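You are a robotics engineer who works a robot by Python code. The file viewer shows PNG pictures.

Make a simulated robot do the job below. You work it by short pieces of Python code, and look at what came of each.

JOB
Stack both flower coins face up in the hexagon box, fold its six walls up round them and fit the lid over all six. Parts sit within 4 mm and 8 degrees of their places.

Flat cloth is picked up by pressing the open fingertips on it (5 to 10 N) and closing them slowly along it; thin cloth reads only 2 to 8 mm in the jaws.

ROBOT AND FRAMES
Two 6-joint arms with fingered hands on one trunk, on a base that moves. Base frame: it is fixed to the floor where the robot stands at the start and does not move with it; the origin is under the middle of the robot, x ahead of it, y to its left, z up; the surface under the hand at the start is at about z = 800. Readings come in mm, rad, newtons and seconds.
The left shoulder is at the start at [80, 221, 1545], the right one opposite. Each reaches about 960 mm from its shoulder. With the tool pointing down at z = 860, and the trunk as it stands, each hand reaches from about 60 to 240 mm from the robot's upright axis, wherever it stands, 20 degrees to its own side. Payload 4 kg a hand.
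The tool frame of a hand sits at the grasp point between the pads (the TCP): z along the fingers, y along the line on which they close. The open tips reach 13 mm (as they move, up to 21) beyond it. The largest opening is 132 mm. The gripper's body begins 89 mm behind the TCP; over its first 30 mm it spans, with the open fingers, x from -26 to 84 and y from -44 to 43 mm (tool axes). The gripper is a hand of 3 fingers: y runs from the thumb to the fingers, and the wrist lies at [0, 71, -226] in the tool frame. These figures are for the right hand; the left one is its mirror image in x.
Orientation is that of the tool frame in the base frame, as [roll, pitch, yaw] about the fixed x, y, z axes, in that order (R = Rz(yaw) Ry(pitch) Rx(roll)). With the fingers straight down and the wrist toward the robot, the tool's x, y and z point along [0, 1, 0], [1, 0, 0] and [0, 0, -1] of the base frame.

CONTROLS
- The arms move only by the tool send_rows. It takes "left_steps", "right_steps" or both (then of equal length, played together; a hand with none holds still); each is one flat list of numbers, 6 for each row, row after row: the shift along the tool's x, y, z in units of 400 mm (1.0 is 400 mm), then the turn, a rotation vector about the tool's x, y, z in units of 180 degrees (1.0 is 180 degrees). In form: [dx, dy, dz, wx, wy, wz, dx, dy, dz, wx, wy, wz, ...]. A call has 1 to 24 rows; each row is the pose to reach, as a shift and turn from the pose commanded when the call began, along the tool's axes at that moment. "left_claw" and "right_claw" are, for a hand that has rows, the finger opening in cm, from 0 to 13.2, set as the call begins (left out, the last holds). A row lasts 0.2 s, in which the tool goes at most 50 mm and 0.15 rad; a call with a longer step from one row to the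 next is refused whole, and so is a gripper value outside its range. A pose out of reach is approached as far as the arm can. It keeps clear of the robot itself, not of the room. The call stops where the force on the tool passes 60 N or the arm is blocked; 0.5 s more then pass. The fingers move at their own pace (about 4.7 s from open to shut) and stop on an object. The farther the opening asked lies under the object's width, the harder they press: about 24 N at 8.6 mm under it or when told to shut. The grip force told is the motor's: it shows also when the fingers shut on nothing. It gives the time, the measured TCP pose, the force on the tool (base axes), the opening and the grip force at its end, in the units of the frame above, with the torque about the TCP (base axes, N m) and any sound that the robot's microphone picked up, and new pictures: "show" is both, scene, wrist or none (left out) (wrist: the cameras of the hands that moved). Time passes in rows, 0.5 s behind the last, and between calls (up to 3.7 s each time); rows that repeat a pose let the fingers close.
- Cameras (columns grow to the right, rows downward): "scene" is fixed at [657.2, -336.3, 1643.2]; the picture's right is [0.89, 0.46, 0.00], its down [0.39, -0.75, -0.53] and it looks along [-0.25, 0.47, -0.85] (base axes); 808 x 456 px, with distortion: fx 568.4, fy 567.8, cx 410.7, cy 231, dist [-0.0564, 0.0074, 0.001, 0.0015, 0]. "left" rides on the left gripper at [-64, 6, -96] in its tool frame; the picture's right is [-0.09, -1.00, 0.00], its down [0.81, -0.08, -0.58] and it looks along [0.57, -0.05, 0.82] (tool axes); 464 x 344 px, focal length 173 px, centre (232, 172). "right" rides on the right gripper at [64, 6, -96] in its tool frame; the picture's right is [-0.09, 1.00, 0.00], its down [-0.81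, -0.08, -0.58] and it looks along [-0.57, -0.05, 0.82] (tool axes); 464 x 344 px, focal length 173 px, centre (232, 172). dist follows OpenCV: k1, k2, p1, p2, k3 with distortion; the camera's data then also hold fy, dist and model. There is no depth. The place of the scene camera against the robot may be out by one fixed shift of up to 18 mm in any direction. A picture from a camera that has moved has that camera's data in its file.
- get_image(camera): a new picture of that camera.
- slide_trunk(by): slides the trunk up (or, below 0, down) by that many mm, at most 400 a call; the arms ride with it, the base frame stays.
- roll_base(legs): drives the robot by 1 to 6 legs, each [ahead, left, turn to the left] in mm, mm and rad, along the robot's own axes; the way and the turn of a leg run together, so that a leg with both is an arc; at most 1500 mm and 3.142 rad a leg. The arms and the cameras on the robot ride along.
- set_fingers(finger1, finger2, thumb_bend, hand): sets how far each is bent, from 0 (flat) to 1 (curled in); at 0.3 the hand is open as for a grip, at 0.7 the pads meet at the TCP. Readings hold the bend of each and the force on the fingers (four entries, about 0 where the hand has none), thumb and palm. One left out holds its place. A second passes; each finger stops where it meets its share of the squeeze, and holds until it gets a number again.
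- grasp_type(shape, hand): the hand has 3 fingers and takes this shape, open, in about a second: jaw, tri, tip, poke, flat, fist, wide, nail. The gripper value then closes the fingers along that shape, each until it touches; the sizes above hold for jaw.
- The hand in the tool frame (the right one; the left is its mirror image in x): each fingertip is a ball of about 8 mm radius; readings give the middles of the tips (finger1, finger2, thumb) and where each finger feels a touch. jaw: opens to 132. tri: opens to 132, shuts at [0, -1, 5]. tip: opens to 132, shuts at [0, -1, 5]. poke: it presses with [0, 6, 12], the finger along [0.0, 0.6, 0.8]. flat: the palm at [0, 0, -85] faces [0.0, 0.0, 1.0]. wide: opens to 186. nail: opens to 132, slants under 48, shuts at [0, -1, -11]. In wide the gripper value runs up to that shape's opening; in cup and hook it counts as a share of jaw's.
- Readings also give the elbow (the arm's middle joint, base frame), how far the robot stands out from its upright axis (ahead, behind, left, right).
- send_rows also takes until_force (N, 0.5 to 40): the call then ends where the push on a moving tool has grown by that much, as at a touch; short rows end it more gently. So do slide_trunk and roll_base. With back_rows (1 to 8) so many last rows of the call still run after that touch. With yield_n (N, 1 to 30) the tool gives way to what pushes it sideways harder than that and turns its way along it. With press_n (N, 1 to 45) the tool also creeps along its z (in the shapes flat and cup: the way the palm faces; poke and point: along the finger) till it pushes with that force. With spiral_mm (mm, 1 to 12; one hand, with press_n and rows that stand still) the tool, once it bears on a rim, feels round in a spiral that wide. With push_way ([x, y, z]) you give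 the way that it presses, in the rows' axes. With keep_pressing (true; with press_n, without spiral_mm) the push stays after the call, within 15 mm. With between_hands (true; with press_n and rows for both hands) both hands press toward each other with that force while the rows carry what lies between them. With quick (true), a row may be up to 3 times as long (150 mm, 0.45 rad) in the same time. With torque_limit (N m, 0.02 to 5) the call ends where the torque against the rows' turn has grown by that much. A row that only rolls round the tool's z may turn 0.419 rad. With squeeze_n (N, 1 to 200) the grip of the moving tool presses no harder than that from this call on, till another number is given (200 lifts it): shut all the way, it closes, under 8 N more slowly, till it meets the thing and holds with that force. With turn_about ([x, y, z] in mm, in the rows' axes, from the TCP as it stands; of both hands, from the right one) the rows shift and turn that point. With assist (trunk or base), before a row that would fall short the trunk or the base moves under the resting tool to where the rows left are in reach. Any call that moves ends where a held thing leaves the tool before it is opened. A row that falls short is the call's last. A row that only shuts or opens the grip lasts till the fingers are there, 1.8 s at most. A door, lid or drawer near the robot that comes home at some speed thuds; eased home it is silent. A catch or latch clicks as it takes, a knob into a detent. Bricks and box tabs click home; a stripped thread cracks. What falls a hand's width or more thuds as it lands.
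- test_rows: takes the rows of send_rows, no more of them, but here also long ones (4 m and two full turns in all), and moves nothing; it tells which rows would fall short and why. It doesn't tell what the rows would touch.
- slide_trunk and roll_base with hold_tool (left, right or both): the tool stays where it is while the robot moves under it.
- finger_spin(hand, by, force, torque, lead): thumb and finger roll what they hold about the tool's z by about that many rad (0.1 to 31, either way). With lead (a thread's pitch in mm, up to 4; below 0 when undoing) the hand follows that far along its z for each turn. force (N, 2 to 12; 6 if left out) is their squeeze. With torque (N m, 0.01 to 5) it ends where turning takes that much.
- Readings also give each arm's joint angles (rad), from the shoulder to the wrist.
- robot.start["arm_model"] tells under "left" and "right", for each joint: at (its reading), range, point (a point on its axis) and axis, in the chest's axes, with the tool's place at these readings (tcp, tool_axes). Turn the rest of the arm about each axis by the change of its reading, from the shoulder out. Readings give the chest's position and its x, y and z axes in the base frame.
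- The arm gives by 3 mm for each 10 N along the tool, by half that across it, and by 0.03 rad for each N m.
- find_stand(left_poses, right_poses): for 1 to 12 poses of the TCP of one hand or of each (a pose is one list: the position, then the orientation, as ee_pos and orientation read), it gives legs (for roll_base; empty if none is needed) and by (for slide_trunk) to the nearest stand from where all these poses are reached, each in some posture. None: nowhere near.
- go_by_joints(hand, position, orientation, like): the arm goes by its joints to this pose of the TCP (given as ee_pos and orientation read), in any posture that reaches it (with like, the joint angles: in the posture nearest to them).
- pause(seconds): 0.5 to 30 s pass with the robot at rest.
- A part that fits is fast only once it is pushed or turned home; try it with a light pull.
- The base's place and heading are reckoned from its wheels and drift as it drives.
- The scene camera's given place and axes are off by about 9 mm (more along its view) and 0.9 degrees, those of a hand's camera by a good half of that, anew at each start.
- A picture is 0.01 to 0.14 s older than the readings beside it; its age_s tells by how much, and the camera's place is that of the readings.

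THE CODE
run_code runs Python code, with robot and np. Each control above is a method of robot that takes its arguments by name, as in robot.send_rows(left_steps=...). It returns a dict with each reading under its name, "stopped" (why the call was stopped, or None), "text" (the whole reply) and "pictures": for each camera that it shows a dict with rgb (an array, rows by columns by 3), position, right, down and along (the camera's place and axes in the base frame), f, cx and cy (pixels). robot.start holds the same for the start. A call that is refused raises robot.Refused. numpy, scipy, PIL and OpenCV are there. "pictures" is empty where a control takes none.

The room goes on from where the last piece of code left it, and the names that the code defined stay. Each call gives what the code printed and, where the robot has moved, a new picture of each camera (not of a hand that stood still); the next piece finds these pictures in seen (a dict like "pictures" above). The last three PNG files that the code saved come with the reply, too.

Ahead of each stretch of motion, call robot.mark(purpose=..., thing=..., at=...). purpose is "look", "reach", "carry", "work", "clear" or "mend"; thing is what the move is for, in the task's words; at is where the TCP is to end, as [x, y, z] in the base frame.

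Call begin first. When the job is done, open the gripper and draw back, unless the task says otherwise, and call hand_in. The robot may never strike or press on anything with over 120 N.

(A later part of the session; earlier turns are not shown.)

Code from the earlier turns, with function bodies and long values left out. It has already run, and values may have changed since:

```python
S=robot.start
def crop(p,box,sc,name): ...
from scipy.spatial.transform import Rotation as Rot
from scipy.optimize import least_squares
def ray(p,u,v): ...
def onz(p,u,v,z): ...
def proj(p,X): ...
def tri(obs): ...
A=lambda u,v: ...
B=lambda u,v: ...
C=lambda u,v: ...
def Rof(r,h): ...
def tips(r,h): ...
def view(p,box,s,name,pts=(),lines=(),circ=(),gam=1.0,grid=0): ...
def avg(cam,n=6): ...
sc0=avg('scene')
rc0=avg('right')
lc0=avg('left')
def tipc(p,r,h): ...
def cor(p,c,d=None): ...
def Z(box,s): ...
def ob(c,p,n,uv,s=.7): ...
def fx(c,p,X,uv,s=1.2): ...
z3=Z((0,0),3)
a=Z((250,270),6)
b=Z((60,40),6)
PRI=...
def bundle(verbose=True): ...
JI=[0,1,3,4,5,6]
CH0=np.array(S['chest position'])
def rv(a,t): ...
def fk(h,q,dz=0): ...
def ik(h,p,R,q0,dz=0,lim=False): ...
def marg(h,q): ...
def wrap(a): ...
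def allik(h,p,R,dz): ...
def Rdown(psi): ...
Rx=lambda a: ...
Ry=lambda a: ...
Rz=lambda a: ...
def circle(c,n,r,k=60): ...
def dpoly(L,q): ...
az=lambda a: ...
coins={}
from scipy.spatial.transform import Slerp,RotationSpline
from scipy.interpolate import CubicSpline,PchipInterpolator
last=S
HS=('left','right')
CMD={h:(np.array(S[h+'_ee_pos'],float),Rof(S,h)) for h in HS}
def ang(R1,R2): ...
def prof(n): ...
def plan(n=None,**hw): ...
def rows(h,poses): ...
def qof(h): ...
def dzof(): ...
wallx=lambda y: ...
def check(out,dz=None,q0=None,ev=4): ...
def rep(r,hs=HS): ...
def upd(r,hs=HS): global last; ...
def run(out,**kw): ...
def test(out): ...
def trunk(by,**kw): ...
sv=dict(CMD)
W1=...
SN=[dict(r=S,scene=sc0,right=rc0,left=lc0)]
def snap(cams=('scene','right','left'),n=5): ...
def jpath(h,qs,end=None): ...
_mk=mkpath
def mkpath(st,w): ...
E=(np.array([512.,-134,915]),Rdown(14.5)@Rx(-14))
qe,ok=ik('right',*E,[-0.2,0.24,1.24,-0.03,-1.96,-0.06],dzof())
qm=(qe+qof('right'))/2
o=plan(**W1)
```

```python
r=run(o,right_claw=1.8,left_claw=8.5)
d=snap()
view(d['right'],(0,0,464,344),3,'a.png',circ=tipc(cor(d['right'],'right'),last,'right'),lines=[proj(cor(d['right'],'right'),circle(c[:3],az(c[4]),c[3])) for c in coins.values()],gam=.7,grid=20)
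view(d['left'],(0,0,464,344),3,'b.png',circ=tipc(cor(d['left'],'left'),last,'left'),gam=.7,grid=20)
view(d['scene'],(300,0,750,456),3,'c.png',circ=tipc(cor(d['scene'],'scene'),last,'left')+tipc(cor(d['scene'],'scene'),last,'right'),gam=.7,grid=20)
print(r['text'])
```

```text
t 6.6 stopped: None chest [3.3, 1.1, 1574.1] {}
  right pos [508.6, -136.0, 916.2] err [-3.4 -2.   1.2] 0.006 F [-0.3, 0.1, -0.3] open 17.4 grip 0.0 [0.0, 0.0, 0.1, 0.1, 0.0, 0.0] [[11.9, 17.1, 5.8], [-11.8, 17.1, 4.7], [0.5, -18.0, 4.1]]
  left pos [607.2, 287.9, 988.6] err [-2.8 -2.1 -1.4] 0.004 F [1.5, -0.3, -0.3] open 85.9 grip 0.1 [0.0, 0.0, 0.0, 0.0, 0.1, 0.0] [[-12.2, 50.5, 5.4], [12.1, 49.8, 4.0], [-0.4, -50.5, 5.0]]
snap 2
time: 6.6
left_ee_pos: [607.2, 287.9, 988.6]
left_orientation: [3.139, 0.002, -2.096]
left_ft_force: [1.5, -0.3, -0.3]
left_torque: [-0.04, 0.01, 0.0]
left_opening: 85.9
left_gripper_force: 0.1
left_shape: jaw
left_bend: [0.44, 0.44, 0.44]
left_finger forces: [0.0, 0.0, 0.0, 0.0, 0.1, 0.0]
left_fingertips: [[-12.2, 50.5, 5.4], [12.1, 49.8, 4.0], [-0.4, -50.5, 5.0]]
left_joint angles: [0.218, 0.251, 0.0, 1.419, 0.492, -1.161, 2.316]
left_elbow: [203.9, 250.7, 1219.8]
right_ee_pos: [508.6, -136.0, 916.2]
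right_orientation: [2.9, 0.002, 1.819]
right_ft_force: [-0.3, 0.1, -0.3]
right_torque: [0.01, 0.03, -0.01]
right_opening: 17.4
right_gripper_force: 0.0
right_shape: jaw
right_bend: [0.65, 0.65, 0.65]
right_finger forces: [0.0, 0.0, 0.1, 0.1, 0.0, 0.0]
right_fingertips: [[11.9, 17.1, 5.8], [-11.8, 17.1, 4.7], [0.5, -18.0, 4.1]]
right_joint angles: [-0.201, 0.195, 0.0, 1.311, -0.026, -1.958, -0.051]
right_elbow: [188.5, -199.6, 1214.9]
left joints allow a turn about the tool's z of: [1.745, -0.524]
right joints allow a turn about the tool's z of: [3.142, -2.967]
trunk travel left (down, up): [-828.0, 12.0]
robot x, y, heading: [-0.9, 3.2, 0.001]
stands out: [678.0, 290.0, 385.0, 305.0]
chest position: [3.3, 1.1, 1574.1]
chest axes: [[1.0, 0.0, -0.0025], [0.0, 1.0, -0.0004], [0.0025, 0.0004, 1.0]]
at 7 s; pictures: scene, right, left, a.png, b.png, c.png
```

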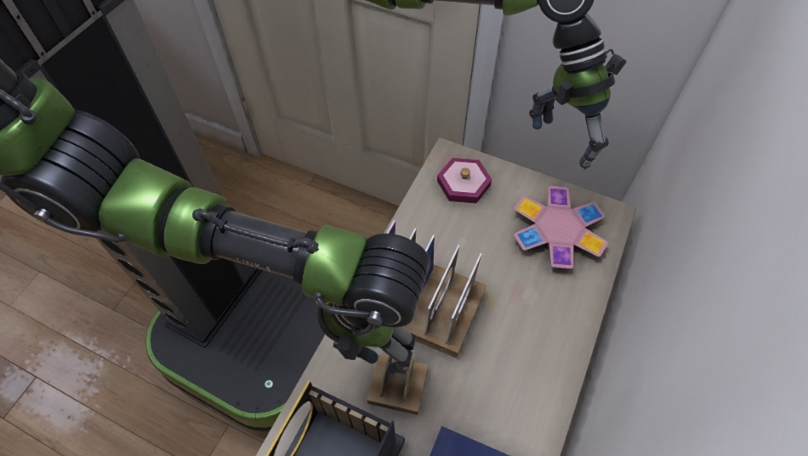

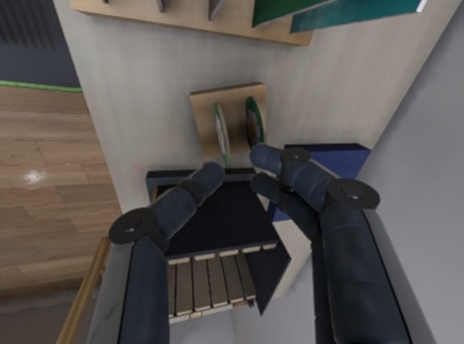

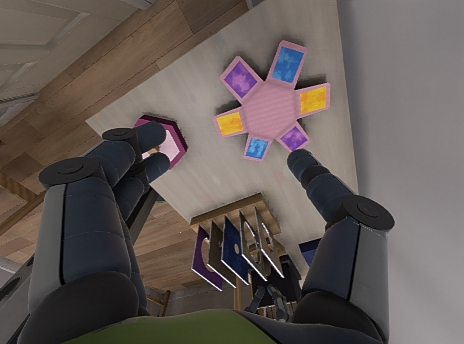

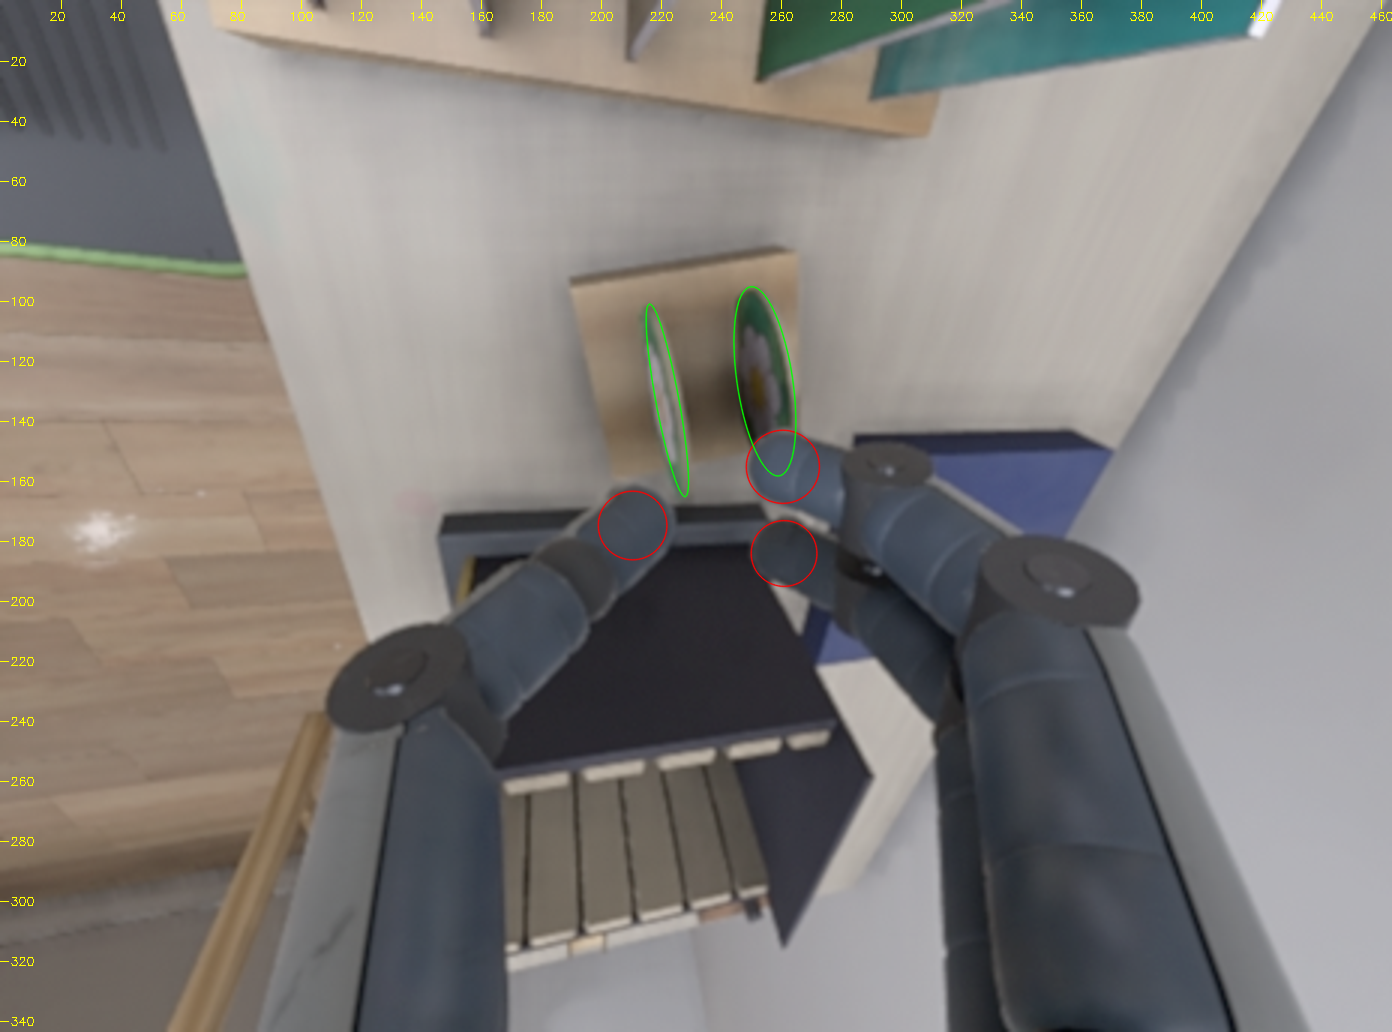

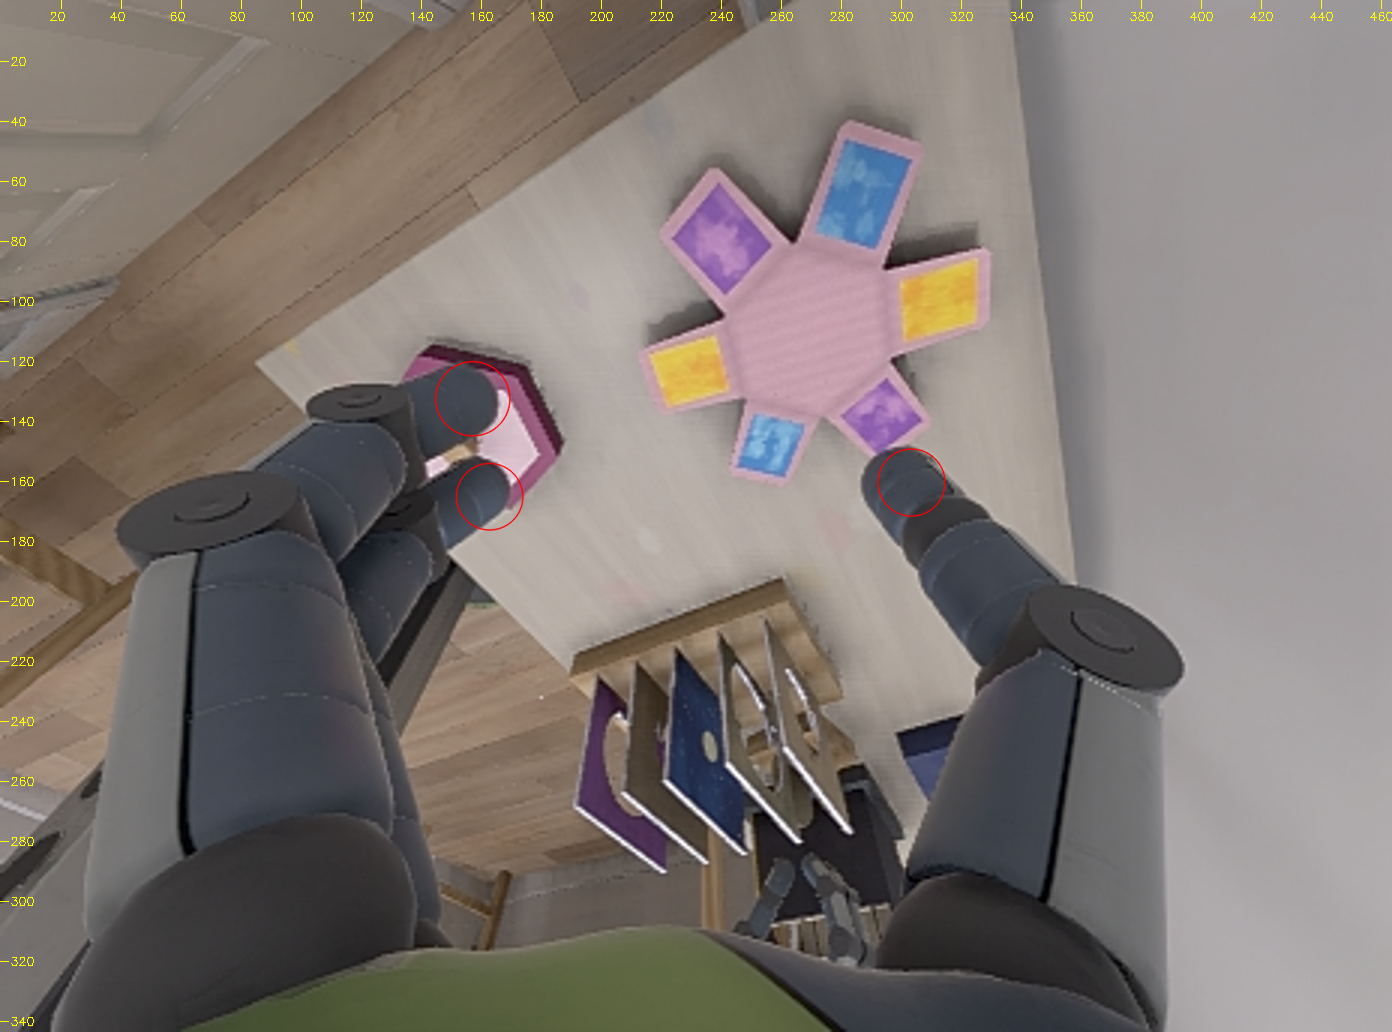

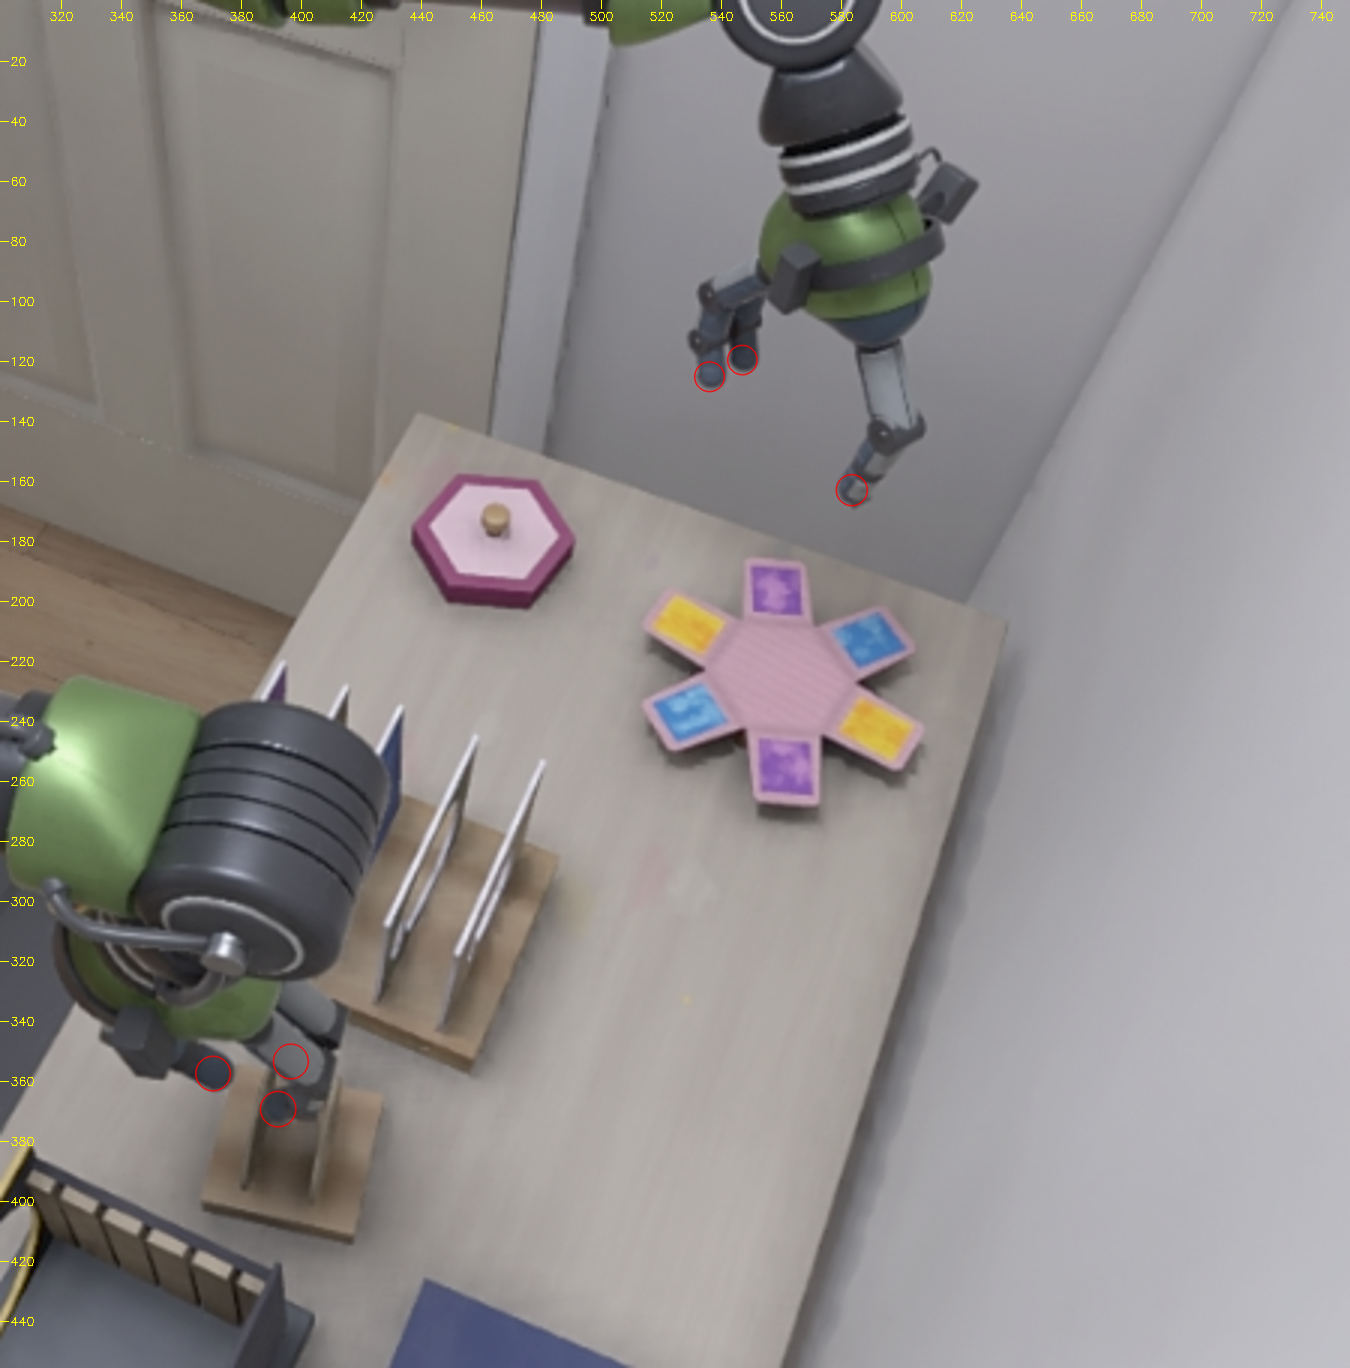

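```python
d=SN[2]
def intool(p,r,h,u,v,x):
    o,dd=ray(cor(p,h),u,v);R=Rof(r,h);o=R.T@(o-r[h+'_ee_pos']);dd=R.T@dd;return o+dd*(x-o[0])/dd[0]
for n,q,x in [('f1 dist',(887,463),21),('edge',(843,467),21),('edge',(932,467),21),('f1 kn',(1058,580),24),('edge',(982,570),24),('edge',(1139,598),24),('th kn',(398,675),12)]:print(n,intool(d['right'],d['r'],'right',*z3(*q),x))
for n,q,x in [('f1 dist',(360,402),-21),('f1 kn',(212,510),-24),('th kn',(1105,635),-12)]:print('L85',n,intool(d['left'],d['r'],'left',*z3(*q),x))
for n,q,x in [('f1 dist',(1132,465),21),('f1 kn',(1218,610),24),('th kn',(297,712),12)]:print('R132',n,intool(rc0,S,'right',*z3(*q),x))
view(d['right'],(180,70,300,200),9,'a.png',gam=.6,grid=10)
view(d['left'],(205,30,340,170),9,'b.png',gam=1,grid=10)
view(d['scene'],(505,178,615,276),12,'c.png',gam=1,grid=10)
```

```text
f1 dist [ 21.     33.634 -11.267]
edge [ 21.     25.808 -11.391]
edge [ 21.     40.617 -13.857]
f1 kn [ 24.     43.517 -46.447]
edge [ 24.     35.784 -43.818]
edge [ 24.     50.365 -50.147]
th kn [ 12.    -45.496 -44.857]
L85 f1 dist [-21.     59.225 -18.949]
L85 f1 kn [-24.     55.726 -54.517]
L85 th kn [-12.    -53.506 -52.738]
R132 f1 dist [ 21.     68.483 -19.012]
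R132 f1 kn [ 24.     54.539 -52.603]
R132 th kn [ 12.    -57.034 -50.12 ]
at 7 s; pictures: a.png, b.png, c.png
```

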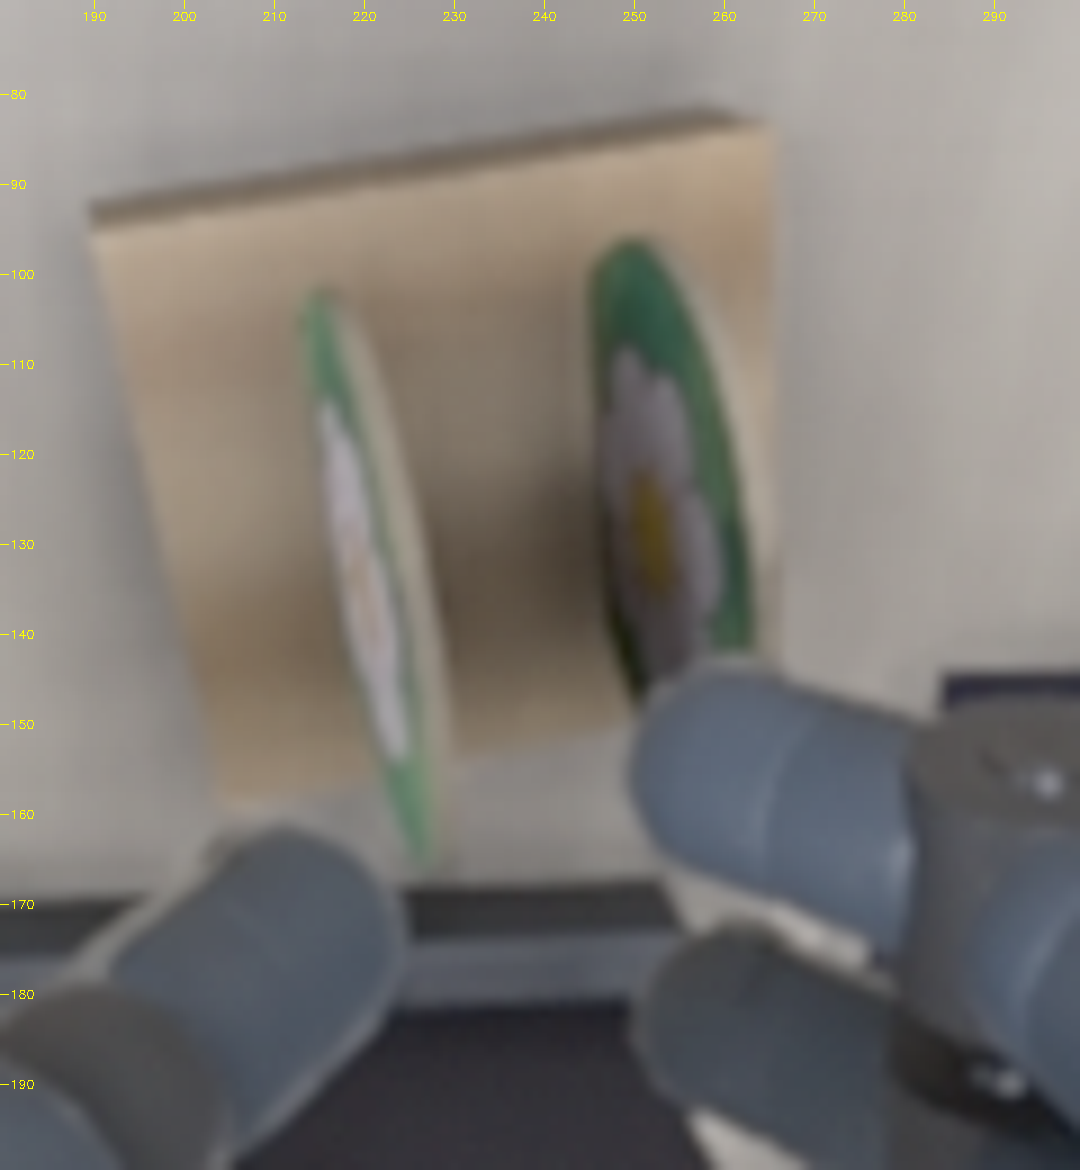

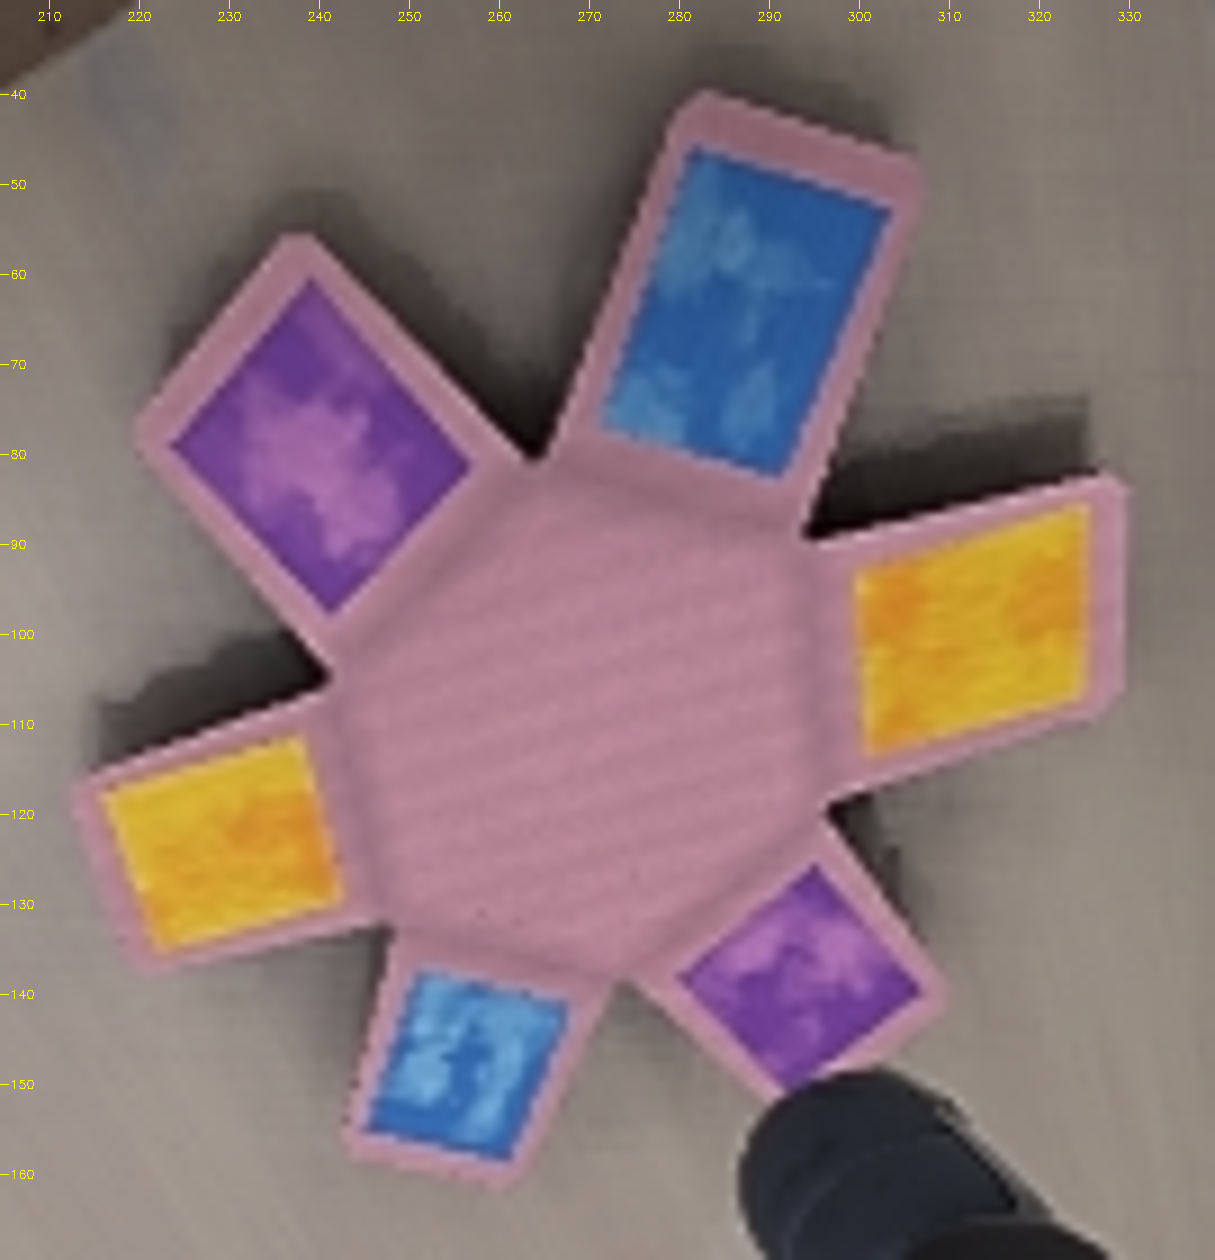

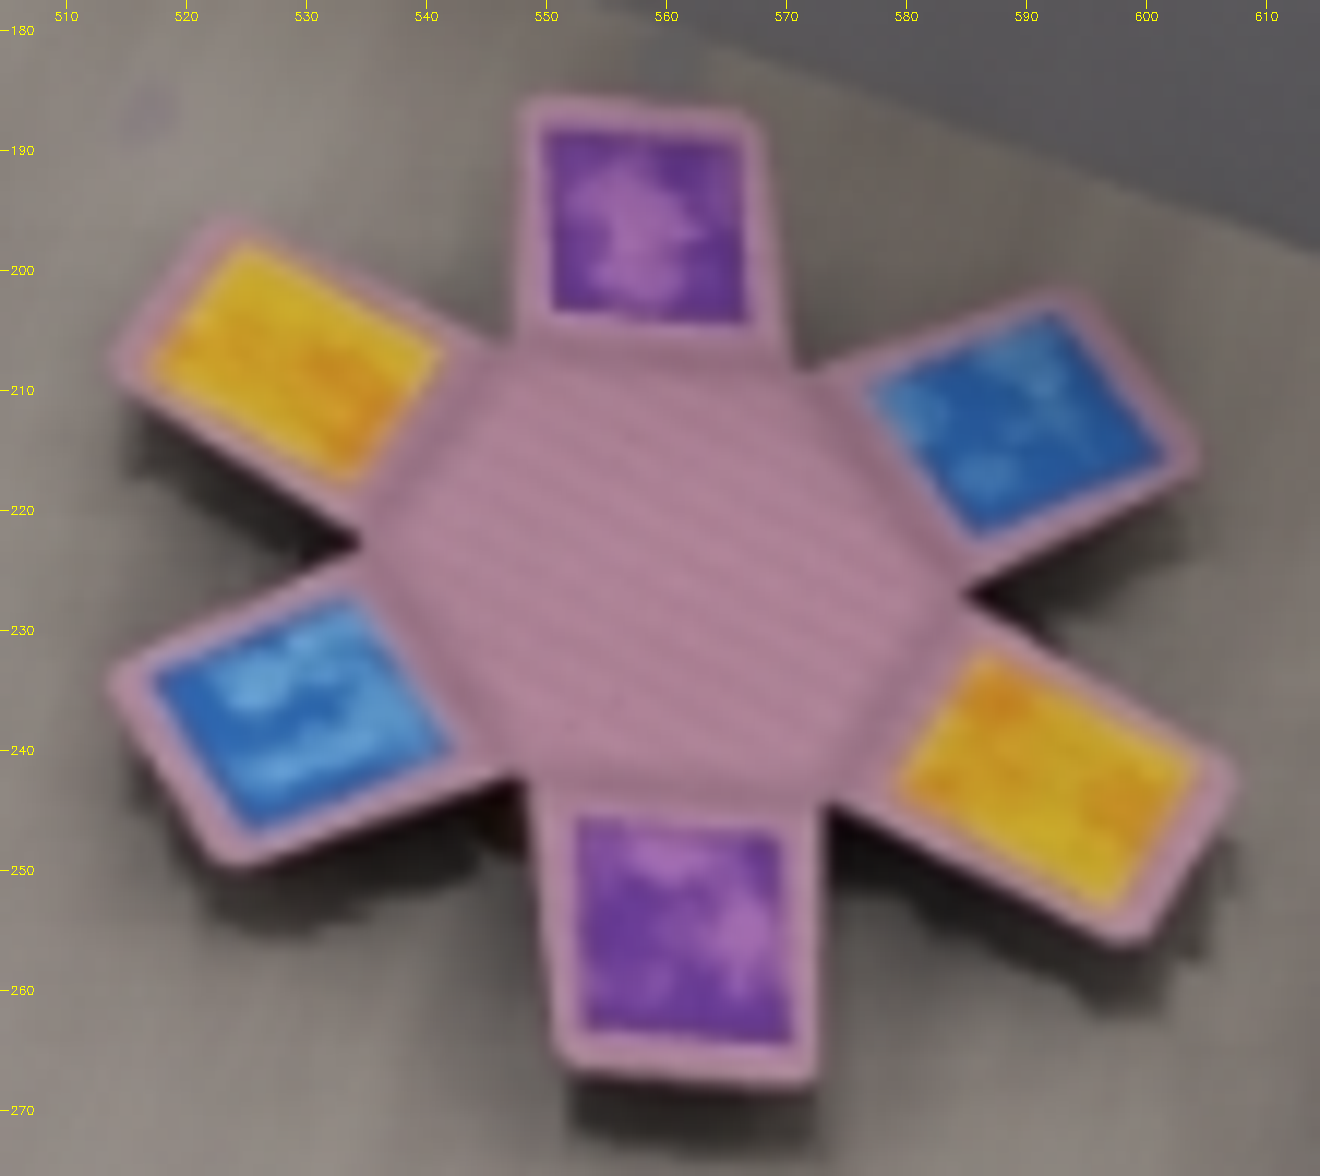

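```python
zs=Z((505,178),12);zl=Z((205,30),9);zr=Z((180,70),9);zc=Z((300,0),3)
WS={0:[(887,792),(978,648),(1110,912),(1205,762)],1:[(978,542),(860,388),(1170,460),(1055,310)],2:[(750,327),(552,313),(742,140),(540,127)],3:[(447,350),(348,490),(243,240),(143,378)],4:[(355,594),(460,750),(147,680),(252,833)],5:[(575,815),(785,828),(580,1032),(795,1047)]}
WL={0:[(865,762),(853,572),(1087,695),(1090,502)],1:[(783,481),(600,427),(893,210),(688,146)],2:[(473,464),(330,616),(311,277),(168,446)],3:[(303,734),(346,900),(98,794),(157,956)],4:[(415,968),(575,1001),(363,1131),(510,1163)],5:[(675,976),(816,861),None,(925,990)]}
for w in WS:
    for k,nm in enumerate(('i-','i+','o-','o+')):
        if WL[w][k]:ob('scene',d['scene'],f'w{w}{nm}',zs(*WS[w][k]),.4);ob('left',d['left'],f'w{w}{nm}',zl(*WL[w][k]),.4)
for n,s1,l1 in[('v0',(960,594),(803,540)),('v1',(797,372),(537,462)),('v3',(362,543),(390,924)),('v4',(525,776),(620,980)),('v5',(825,803),(825,805))]:ob('scene',d['scene'],n,zs(*s1));ob('left',d['left'],n,zl(*l1))
ob('right',d['right'],'blkFM',zr(92,232));ob('right',d['right'],'blkFP',zr(778,124));ob('right',d['right'],'blkNM',zr(218,805));ob('scene',sc0,'blkNM',a(703,785))
for n,q in[('p2',(486,38)),('p3',(632,62)),('p4',(759,82)),('p5',(873,100)),('p5t',(1256,36)),('nookB',(874,775))]:ob('right',d['right'],n,z3(*q),1)
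for n,s1,l1 in[('tabNL',(418,412),(255,361)),('p5u',(543,762),(783,747)),('p4u',(476,738),(727,764)),('p3u',(401,708),(666,781)),('p2u',(346,687),(624,794)),('p1u',(283,663),(576,806))]:ob('scene',d['scene'],n,zc(*s1));ob('left',d['left'],n,z3(*l1))
for n,l1 in[('p5t',(851,832)),('p4t',(799,842)),('p3t',(745,853))]:ob('left',d['left'],n,z3(*l1))
PRI.append(lambda X:[(X['tabNL'][2]-X['blkNPb'][2])/.5,(X['blkNM'][2]-X['blkNP'][2])/.5]+[(X[f'p{i}u'][2]-X['p5t'][2])/.5 for i in range(1,6)])
PRI.append(lambda X:[(X[f'w{w}i{s}'][2]-X['w0i-'][2])/.7 for w in range(6) for s in '+-'])
tl=tips(d['r'],'left');tr=tips(d['r'],'right')
for X,uv in zip(tl,[(742,359),(710,374),(853,490)]):fx('scene',d['scene'],X,zc(*uv),.8)
fx('scene',d['scene'],tr[2],zc(213,1073),.8);fx('scene',d['scene'],tr[1],zc(278,1109),.8)
for X,uv in zip(tr,[(738,780),(732,1028),(297,938)]):fx('right',d['right'],X,zr(*uv),1.5)
for X,uv in zip(tl,[(462,402),(476,491),(897,484)]):fx('left',d['left'],X,z3(*uv),2)
bundle()
```

```text
cost 36.09848796566315 334
  big left [625.69  447.145 987.055] [-2.76   0.313]
scene [ -2.095   5.126 -35.034] [-0.005  0.248  0.372]
right [-2.55  -7.116  0.115] [-0.494 -0.687  0.159]
left [ 2.219  5.694 -4.017] [-0.666 -0.012  0.033]
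blkFM [ 480.7 -104.5  820.8]
blkFP [556.7 -85.1 821.1]
blkNM [ 498.6 -175.8  820.7]
blkNP [ 573.7 -155.7  820.9]
blkNPb [ 573.5 -155.7  801. ]
blue [ 615.2 -160.1  826. ]
nookB [ 564.8 -208.4  937.9]
nookF [ 441.7 -212.5  937.2]
nookW [ 441.8 -214.6  915.4]
nookbase [ 574.2 -197.5  812.7]
p1 [424.5 -49.  825.5]
p1u [421.   64.5 929.2]
p2 [460.  -47.3 825.4]
p2u [456.9  66.  929.3]
p3 [495.9 -45.8 825.5]
p3t [493.6 -46.2 928.8]
p3u [487.4  67.9 929.2]
p4 [532.2 -44.  825.5]
p4t [534.1 -44.6 928.7]
p4u [528.6  69.4 929.1]
p5 [568.1 -42.3 825.6]
p5t [570.5 -42.6 929.2]
p5u [564.2  72.2 929. ]
rackM [400.9 -57.5 825.5]
tabFL [766. 370. 801.]
tabNL [365.2 357.9 801. ]
v0 [693.6 264.4 826.9]
v1 [659.5 291.9 826.4]
v3 [611.8 232.5 826.8]
v4 [646.5 205.  827.2]
v5 [687.5 221.2 826.3]
w0i+ [699.4 256.6 827.4]
w0i- [694.9 226.2 827.6]
w0o+ [734.4 251.8 828.2]
w0o- [730.2 221.9 827.3]
w1i+ [669.2 292.7 827.6]
w1i- [692.8 274.  827.5]
w1o+ [690.7 320.3 827.2]
w1o- [714.5 301.3 827.6]
w2i+ [622.6 284.9 827.4]
w2i- [650.5 295.9 827.5]
w2o+ [609.6 317.3 827. ]
w2o- [637.8 328.  828.5]
w3i+ [606.5 240.1 827.5]
w3i- [611.1 270.1 827.8]
w3o+ [571.7 244.8 827.8]
w3o- [575.9 275.4 828.2]
w4i+ [637.2 204.6 827.6]
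w4i- [613.4 223.  827.6]
w4o+ [615.1 177.1 828.5]
w4o- [591.7 195.3 827.4]
w5i+ [683.5 213.  827.9]
w5i- [655.5 201.8 827.6]
w5o+ [696.4 179.8 827.4]
at 7 s; pictures: none, as the robot has not moved
```

```python
s_=cor(sc0,'scene');r_=cor(rc0,'right');r2=cor(SN[2]['right'],'right')
def sil(p,c,n,r,t):
    Q=np.vstack([proj(p,circle(np.array(c)+k*t/2*np.array(n),n,r,120)) for k in(-1,1)])
    from scipy.spatial import ConvexHull
    v=ConvexHull(Q).vertices;return Q[np.r_[v,v[0]]]
for nm,sp,rp,rp2,ctr in [('A',[(848,505),(789,760)],[(365,252),(323,300),(350,392),(420,475),(495,510),(531,460),(420,270)],[(325,284),(298,325),(340,630),(432,872),(430,560),(385,380),(455,740)],(362,598)),('B',[(979,535),(924,790)],[(478,193),(440,255),(467,350),(540,438),(610,462),(636,415)],[(640,236),(590,290),(778,560),(725,350),(635,705)],(655,533))]:
    def res(x):
        n=az(x[4]);L,M,N=[sil(p,x[:3],n,x[3],x[5]) for p in(s_,r_,r2)]
        return [dpoly(L,np.array(a(*q))) for q in sp]+[dpoly(M,np.array(b(*q))) for q in rp]+[dpoly(N,np.array(zr(*q))) for q in rp2]+list(proj(r2,x[:3]-n*x[5]/2)[0]-zr(*ctr))+list(proj(s_,x[:3])[0]-np.mean([a(*q) for q in sp],0))
    s=least_squares(res,list(coins[nm][:5])+[3],diff_step=1e-4);print(nm,s.x,s.fun.round(1));coins[nm]=s.x
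def sync(*hs):
    for h in hs or HS:CMD[h]=(np.array(last[h+'_ee_pos'],float),Rof(last,h))
sync()
c=coins['A'];G=np.array([c[0],c[1],c[2]+c[3]-8+4.8]);RG=Rdown(14.2)@Rx(-4)
o=plan(n=6,right=[(G,RG)]);check(o);test(o);print(G)
```

```text
A [ 511.472 -134.92   842.798   31.597   13.616    2.977] [ 0.4  0.4  0.3  0.6  0.6  1.1  0.4  0.6  0.   0.6  0.7  0.4  1.   0.3  0.   0.2  0.1 -0.8  0.4  0.3]
B [ 543.855 -126.079  844.682   31.407   15.023    2.238] [ 0.4  0.4  0.4  0.2  1.   0.3  0.6  0.1  0.1  0.5  0.2  0.4  0.3 -0.   0.4  0.3 -0.5]
right 0 [ 509. -136.  913.] [-0.2   0.21  1.27 -0.03 -1.95 -0.05] 
right 4 [ 511. -135.  874.] [-0.2   0.38  0.89 -0.03 -1.89 -0.05] 
right 5 [ 511. -135.  871.] [-0.2   0.4   0.86 -0.03 -1.88 -0.05] 
right rows 6 min margin 0.05 wall 161
every row is in reach
right fingertips at the last pose, as now bent (base frame): [[525.0, -118.0, 868.0], [531.0, -141.0, 868.0], [495.0, -138.0, 867.0]]
[ 511.472 -134.92   871.195]
at 7 s; pictures: scene
```

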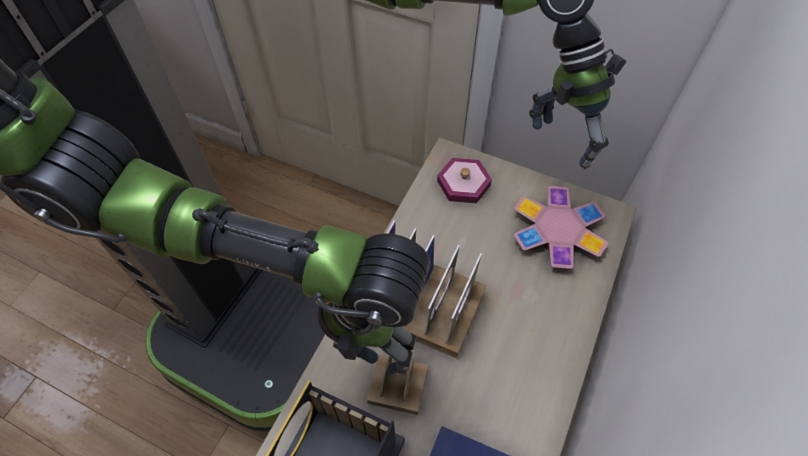

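```python
G=np.array([511.2,-134.6,871.5])
robot.mark(purpose='reach',thing='first flower coin',at=G.tolist())
r=run(plan(n=6,right=[(G,RG)]),until_force=5)
d=snap(('scene','right'));p=cor(d['right'],'right')
view(p,(150,90,330,250),6,'a.png',circ=tipc(p,last,'right'),lines=[sil(p,c[:3],az(c[4]),c[3],3) for c in coins.values()],gam=.6,grid=10)
```

```text
t 9.0 stopped: None chest [4.4, 0.3, 1574.3] {}
  right pos [510.6, -132.7, 871.7] err [-0.6  1.9  0.2] 0.005 F [0.5, 0.0, 0.3] open 17.4 grip 0.1 [0.0, 0.0, 0.1, 0.1, 0.0, 0.1] [[11.9, 17.1, 5.8], [-11.8, 17.1, 4.7], [0.5, -18.0, 4.1]]
snap 3
at 9 s; pictures: scene, right, a.png
```

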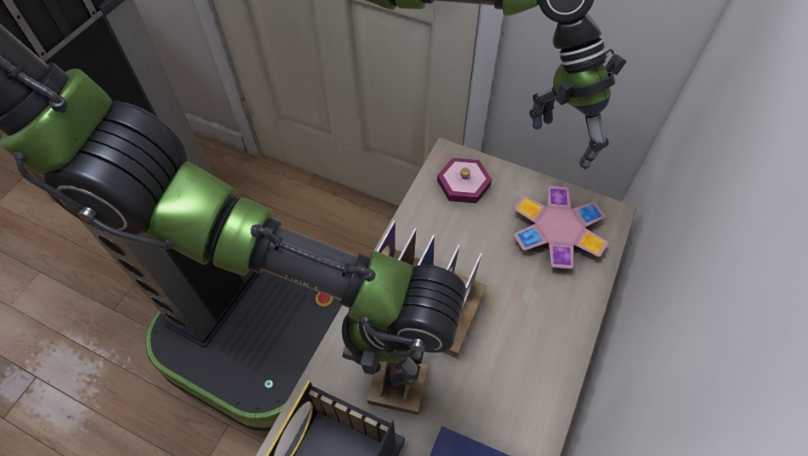

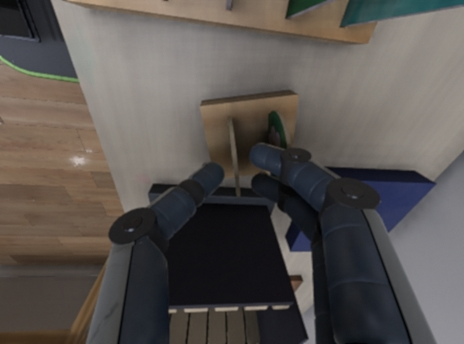

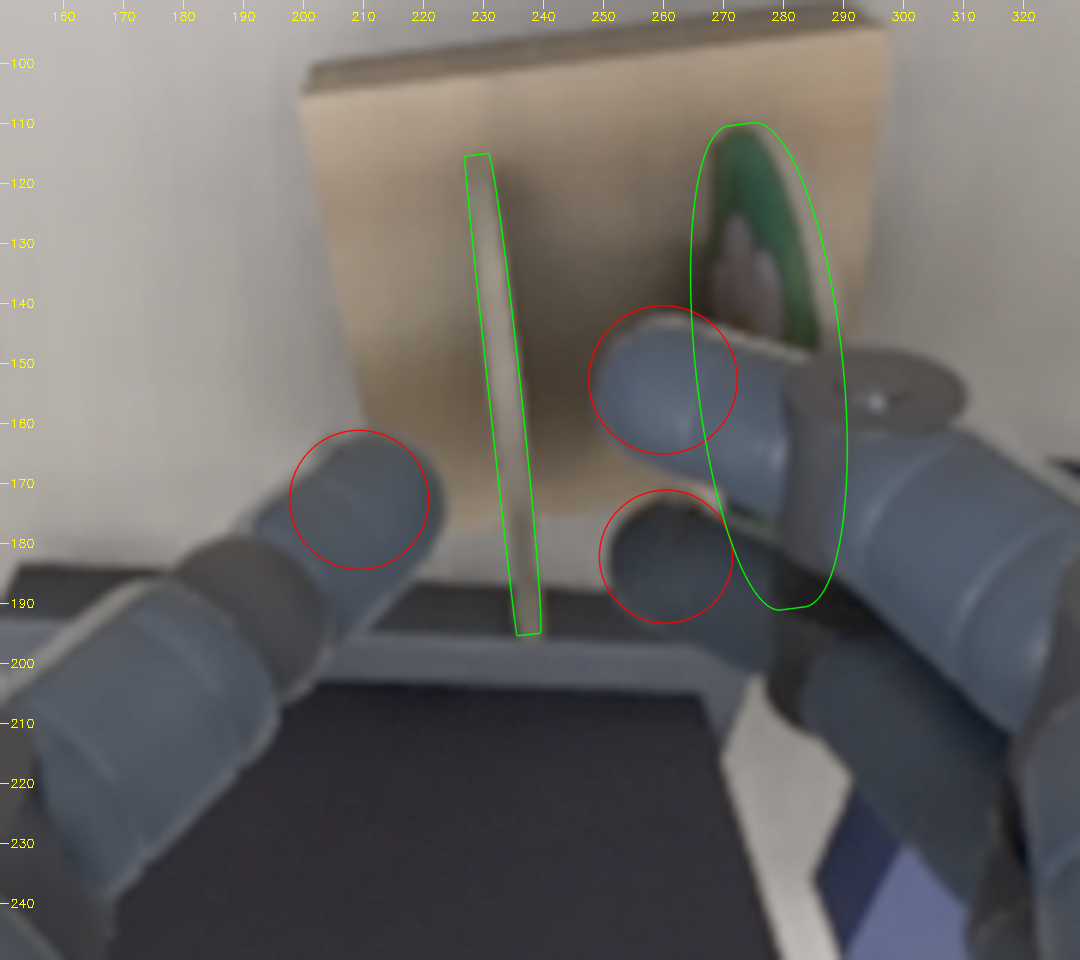

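```python
def hold(h,n=1):return {h:[CMD[h]]*n}
r=run(hold('right'),right_claw=0,squeeze_n=8)
print(r['text'])
if r['right_opening']<5 and min(r['right_finger forces'][:2])>.5:
    robot.mark(purpose='carry',thing='first flower coin',at=[511,-134,897])
    r=run(plan(n=5,right=[(G+[0,0,25],RG)]),until_force=8)
d=snap(('scene','right'));p=cor(d['right'],'right')
view(p,(150,90,330,250),6,'a.png',circ=tipc(p,last,'right'),gam=.6,grid=10)
```

```text
t 10.2 stopped: None chest [4.2, 0.3, 1574.3] {}
  right pos [510.6, -132.7, 871.7] err [-0.6  1.9  0.2] 0.005 F [0.4, -0.4, -0.4] open 0.0 grip 8.0 [2.9, 2.9, 0.0, 0.0, 6.1, 0.0] [[12.3, 7.8, 4.9], [-12.4, 8.0, 5.1], [0.3, -6.6, 4.0]]
time: 10.2
left_ee_pos: [607.3, 287.9, 988.6]
left_orientation: [3.139, 0.002, -2.096]
left_ft_force: [-0.6, -0.2, -0.1]
left_mean force: [0.34, 0.02, -0.02]
left_torque: [-0.03, 0.01, 0.01]
left_opening: 85.9
left_gripper_force: 0.1
left_shape: jaw
left_bend: [0.44, 0.44, 0.44]
left_finger forces: [0.1, 0.0, 0.0, 0.1, 0.0, 0.0]
left_fingertips: [[-12.2, 50.5, 5.4], [12.1, 49.8, 4.0], [-0.4, -50.5, 5.0]]
left_joint angles: [0.218, 0.25, 0.0, 1.419, 0.49, -1.161, 2.316]
left_elbow: [203.9, 250.7, 1219.8]
right_ee_pos: [510.6, -132.7, 871.7]
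right_orientation: [3.069, 0.002, 1.822]
right_ft_force: [0.4, -0.4, -0.4]
right_mean force: [-0.2, 0.09, 0.41]
right_torque: [0.02, -0.02, 0.0]
right_opening: 0.0
right_gripper_force: 8.0
right_shape: jaw
right_bend: [0.7, 0.7, 0.7]
right_finger forces: [2.9, 2.9, 0.0, 0.0, 6.1, 0.0]
right_fingertips: [[12.3, 7.8, 4.9], [-12.4, 8.0, 5.1], [0.3, -6.6, 4.0]]
right_touch: [[12.6, 1.5, 5.1], [-11.3, 2.4, 4.7], [0.0, -0.9, 5.1]]
right_joint angles: [-0.206, 0.384, 0.0, 0.888, -0.03, -1.894, -0.045]
right_elbow: [250.6, -185.3, 1239.9]
right joints allow a turn about the tool's z of: [3.142, -2.967]
trunk travel left (down, up): [-828.0, 12.0]
robot x, y, heading: [-0.9, 3.2, 0.001]
stands out: [678.0, 290.0, 385.0, 305.0]
chest position: [4.2, 0.3, 1574.3]
chest axes: [[1.0, 0.0, -0.0027], [0.0, 1.0, -0.0005], [0.0027, 0.0005, 1.0]]
t 11.9 stopped: None chest [4.1, 0.2, 1574.3] {}
  right pos [509.9, -133.7, 896.9] err [-1.3  0.9  0.4] 0.005 F [0.6, -0.3, 0.1] open 0.0 grip 8.1 [4.0, 3.9, 0.0, 0.1, 7.9, 0.0] [[12.3, 7.8, 4.9], [-12.4, 8.0, 5.1], [0.3, -6.6, 4.0]]
snap 4
at 12 s; pictures: scene, right, a.png
```

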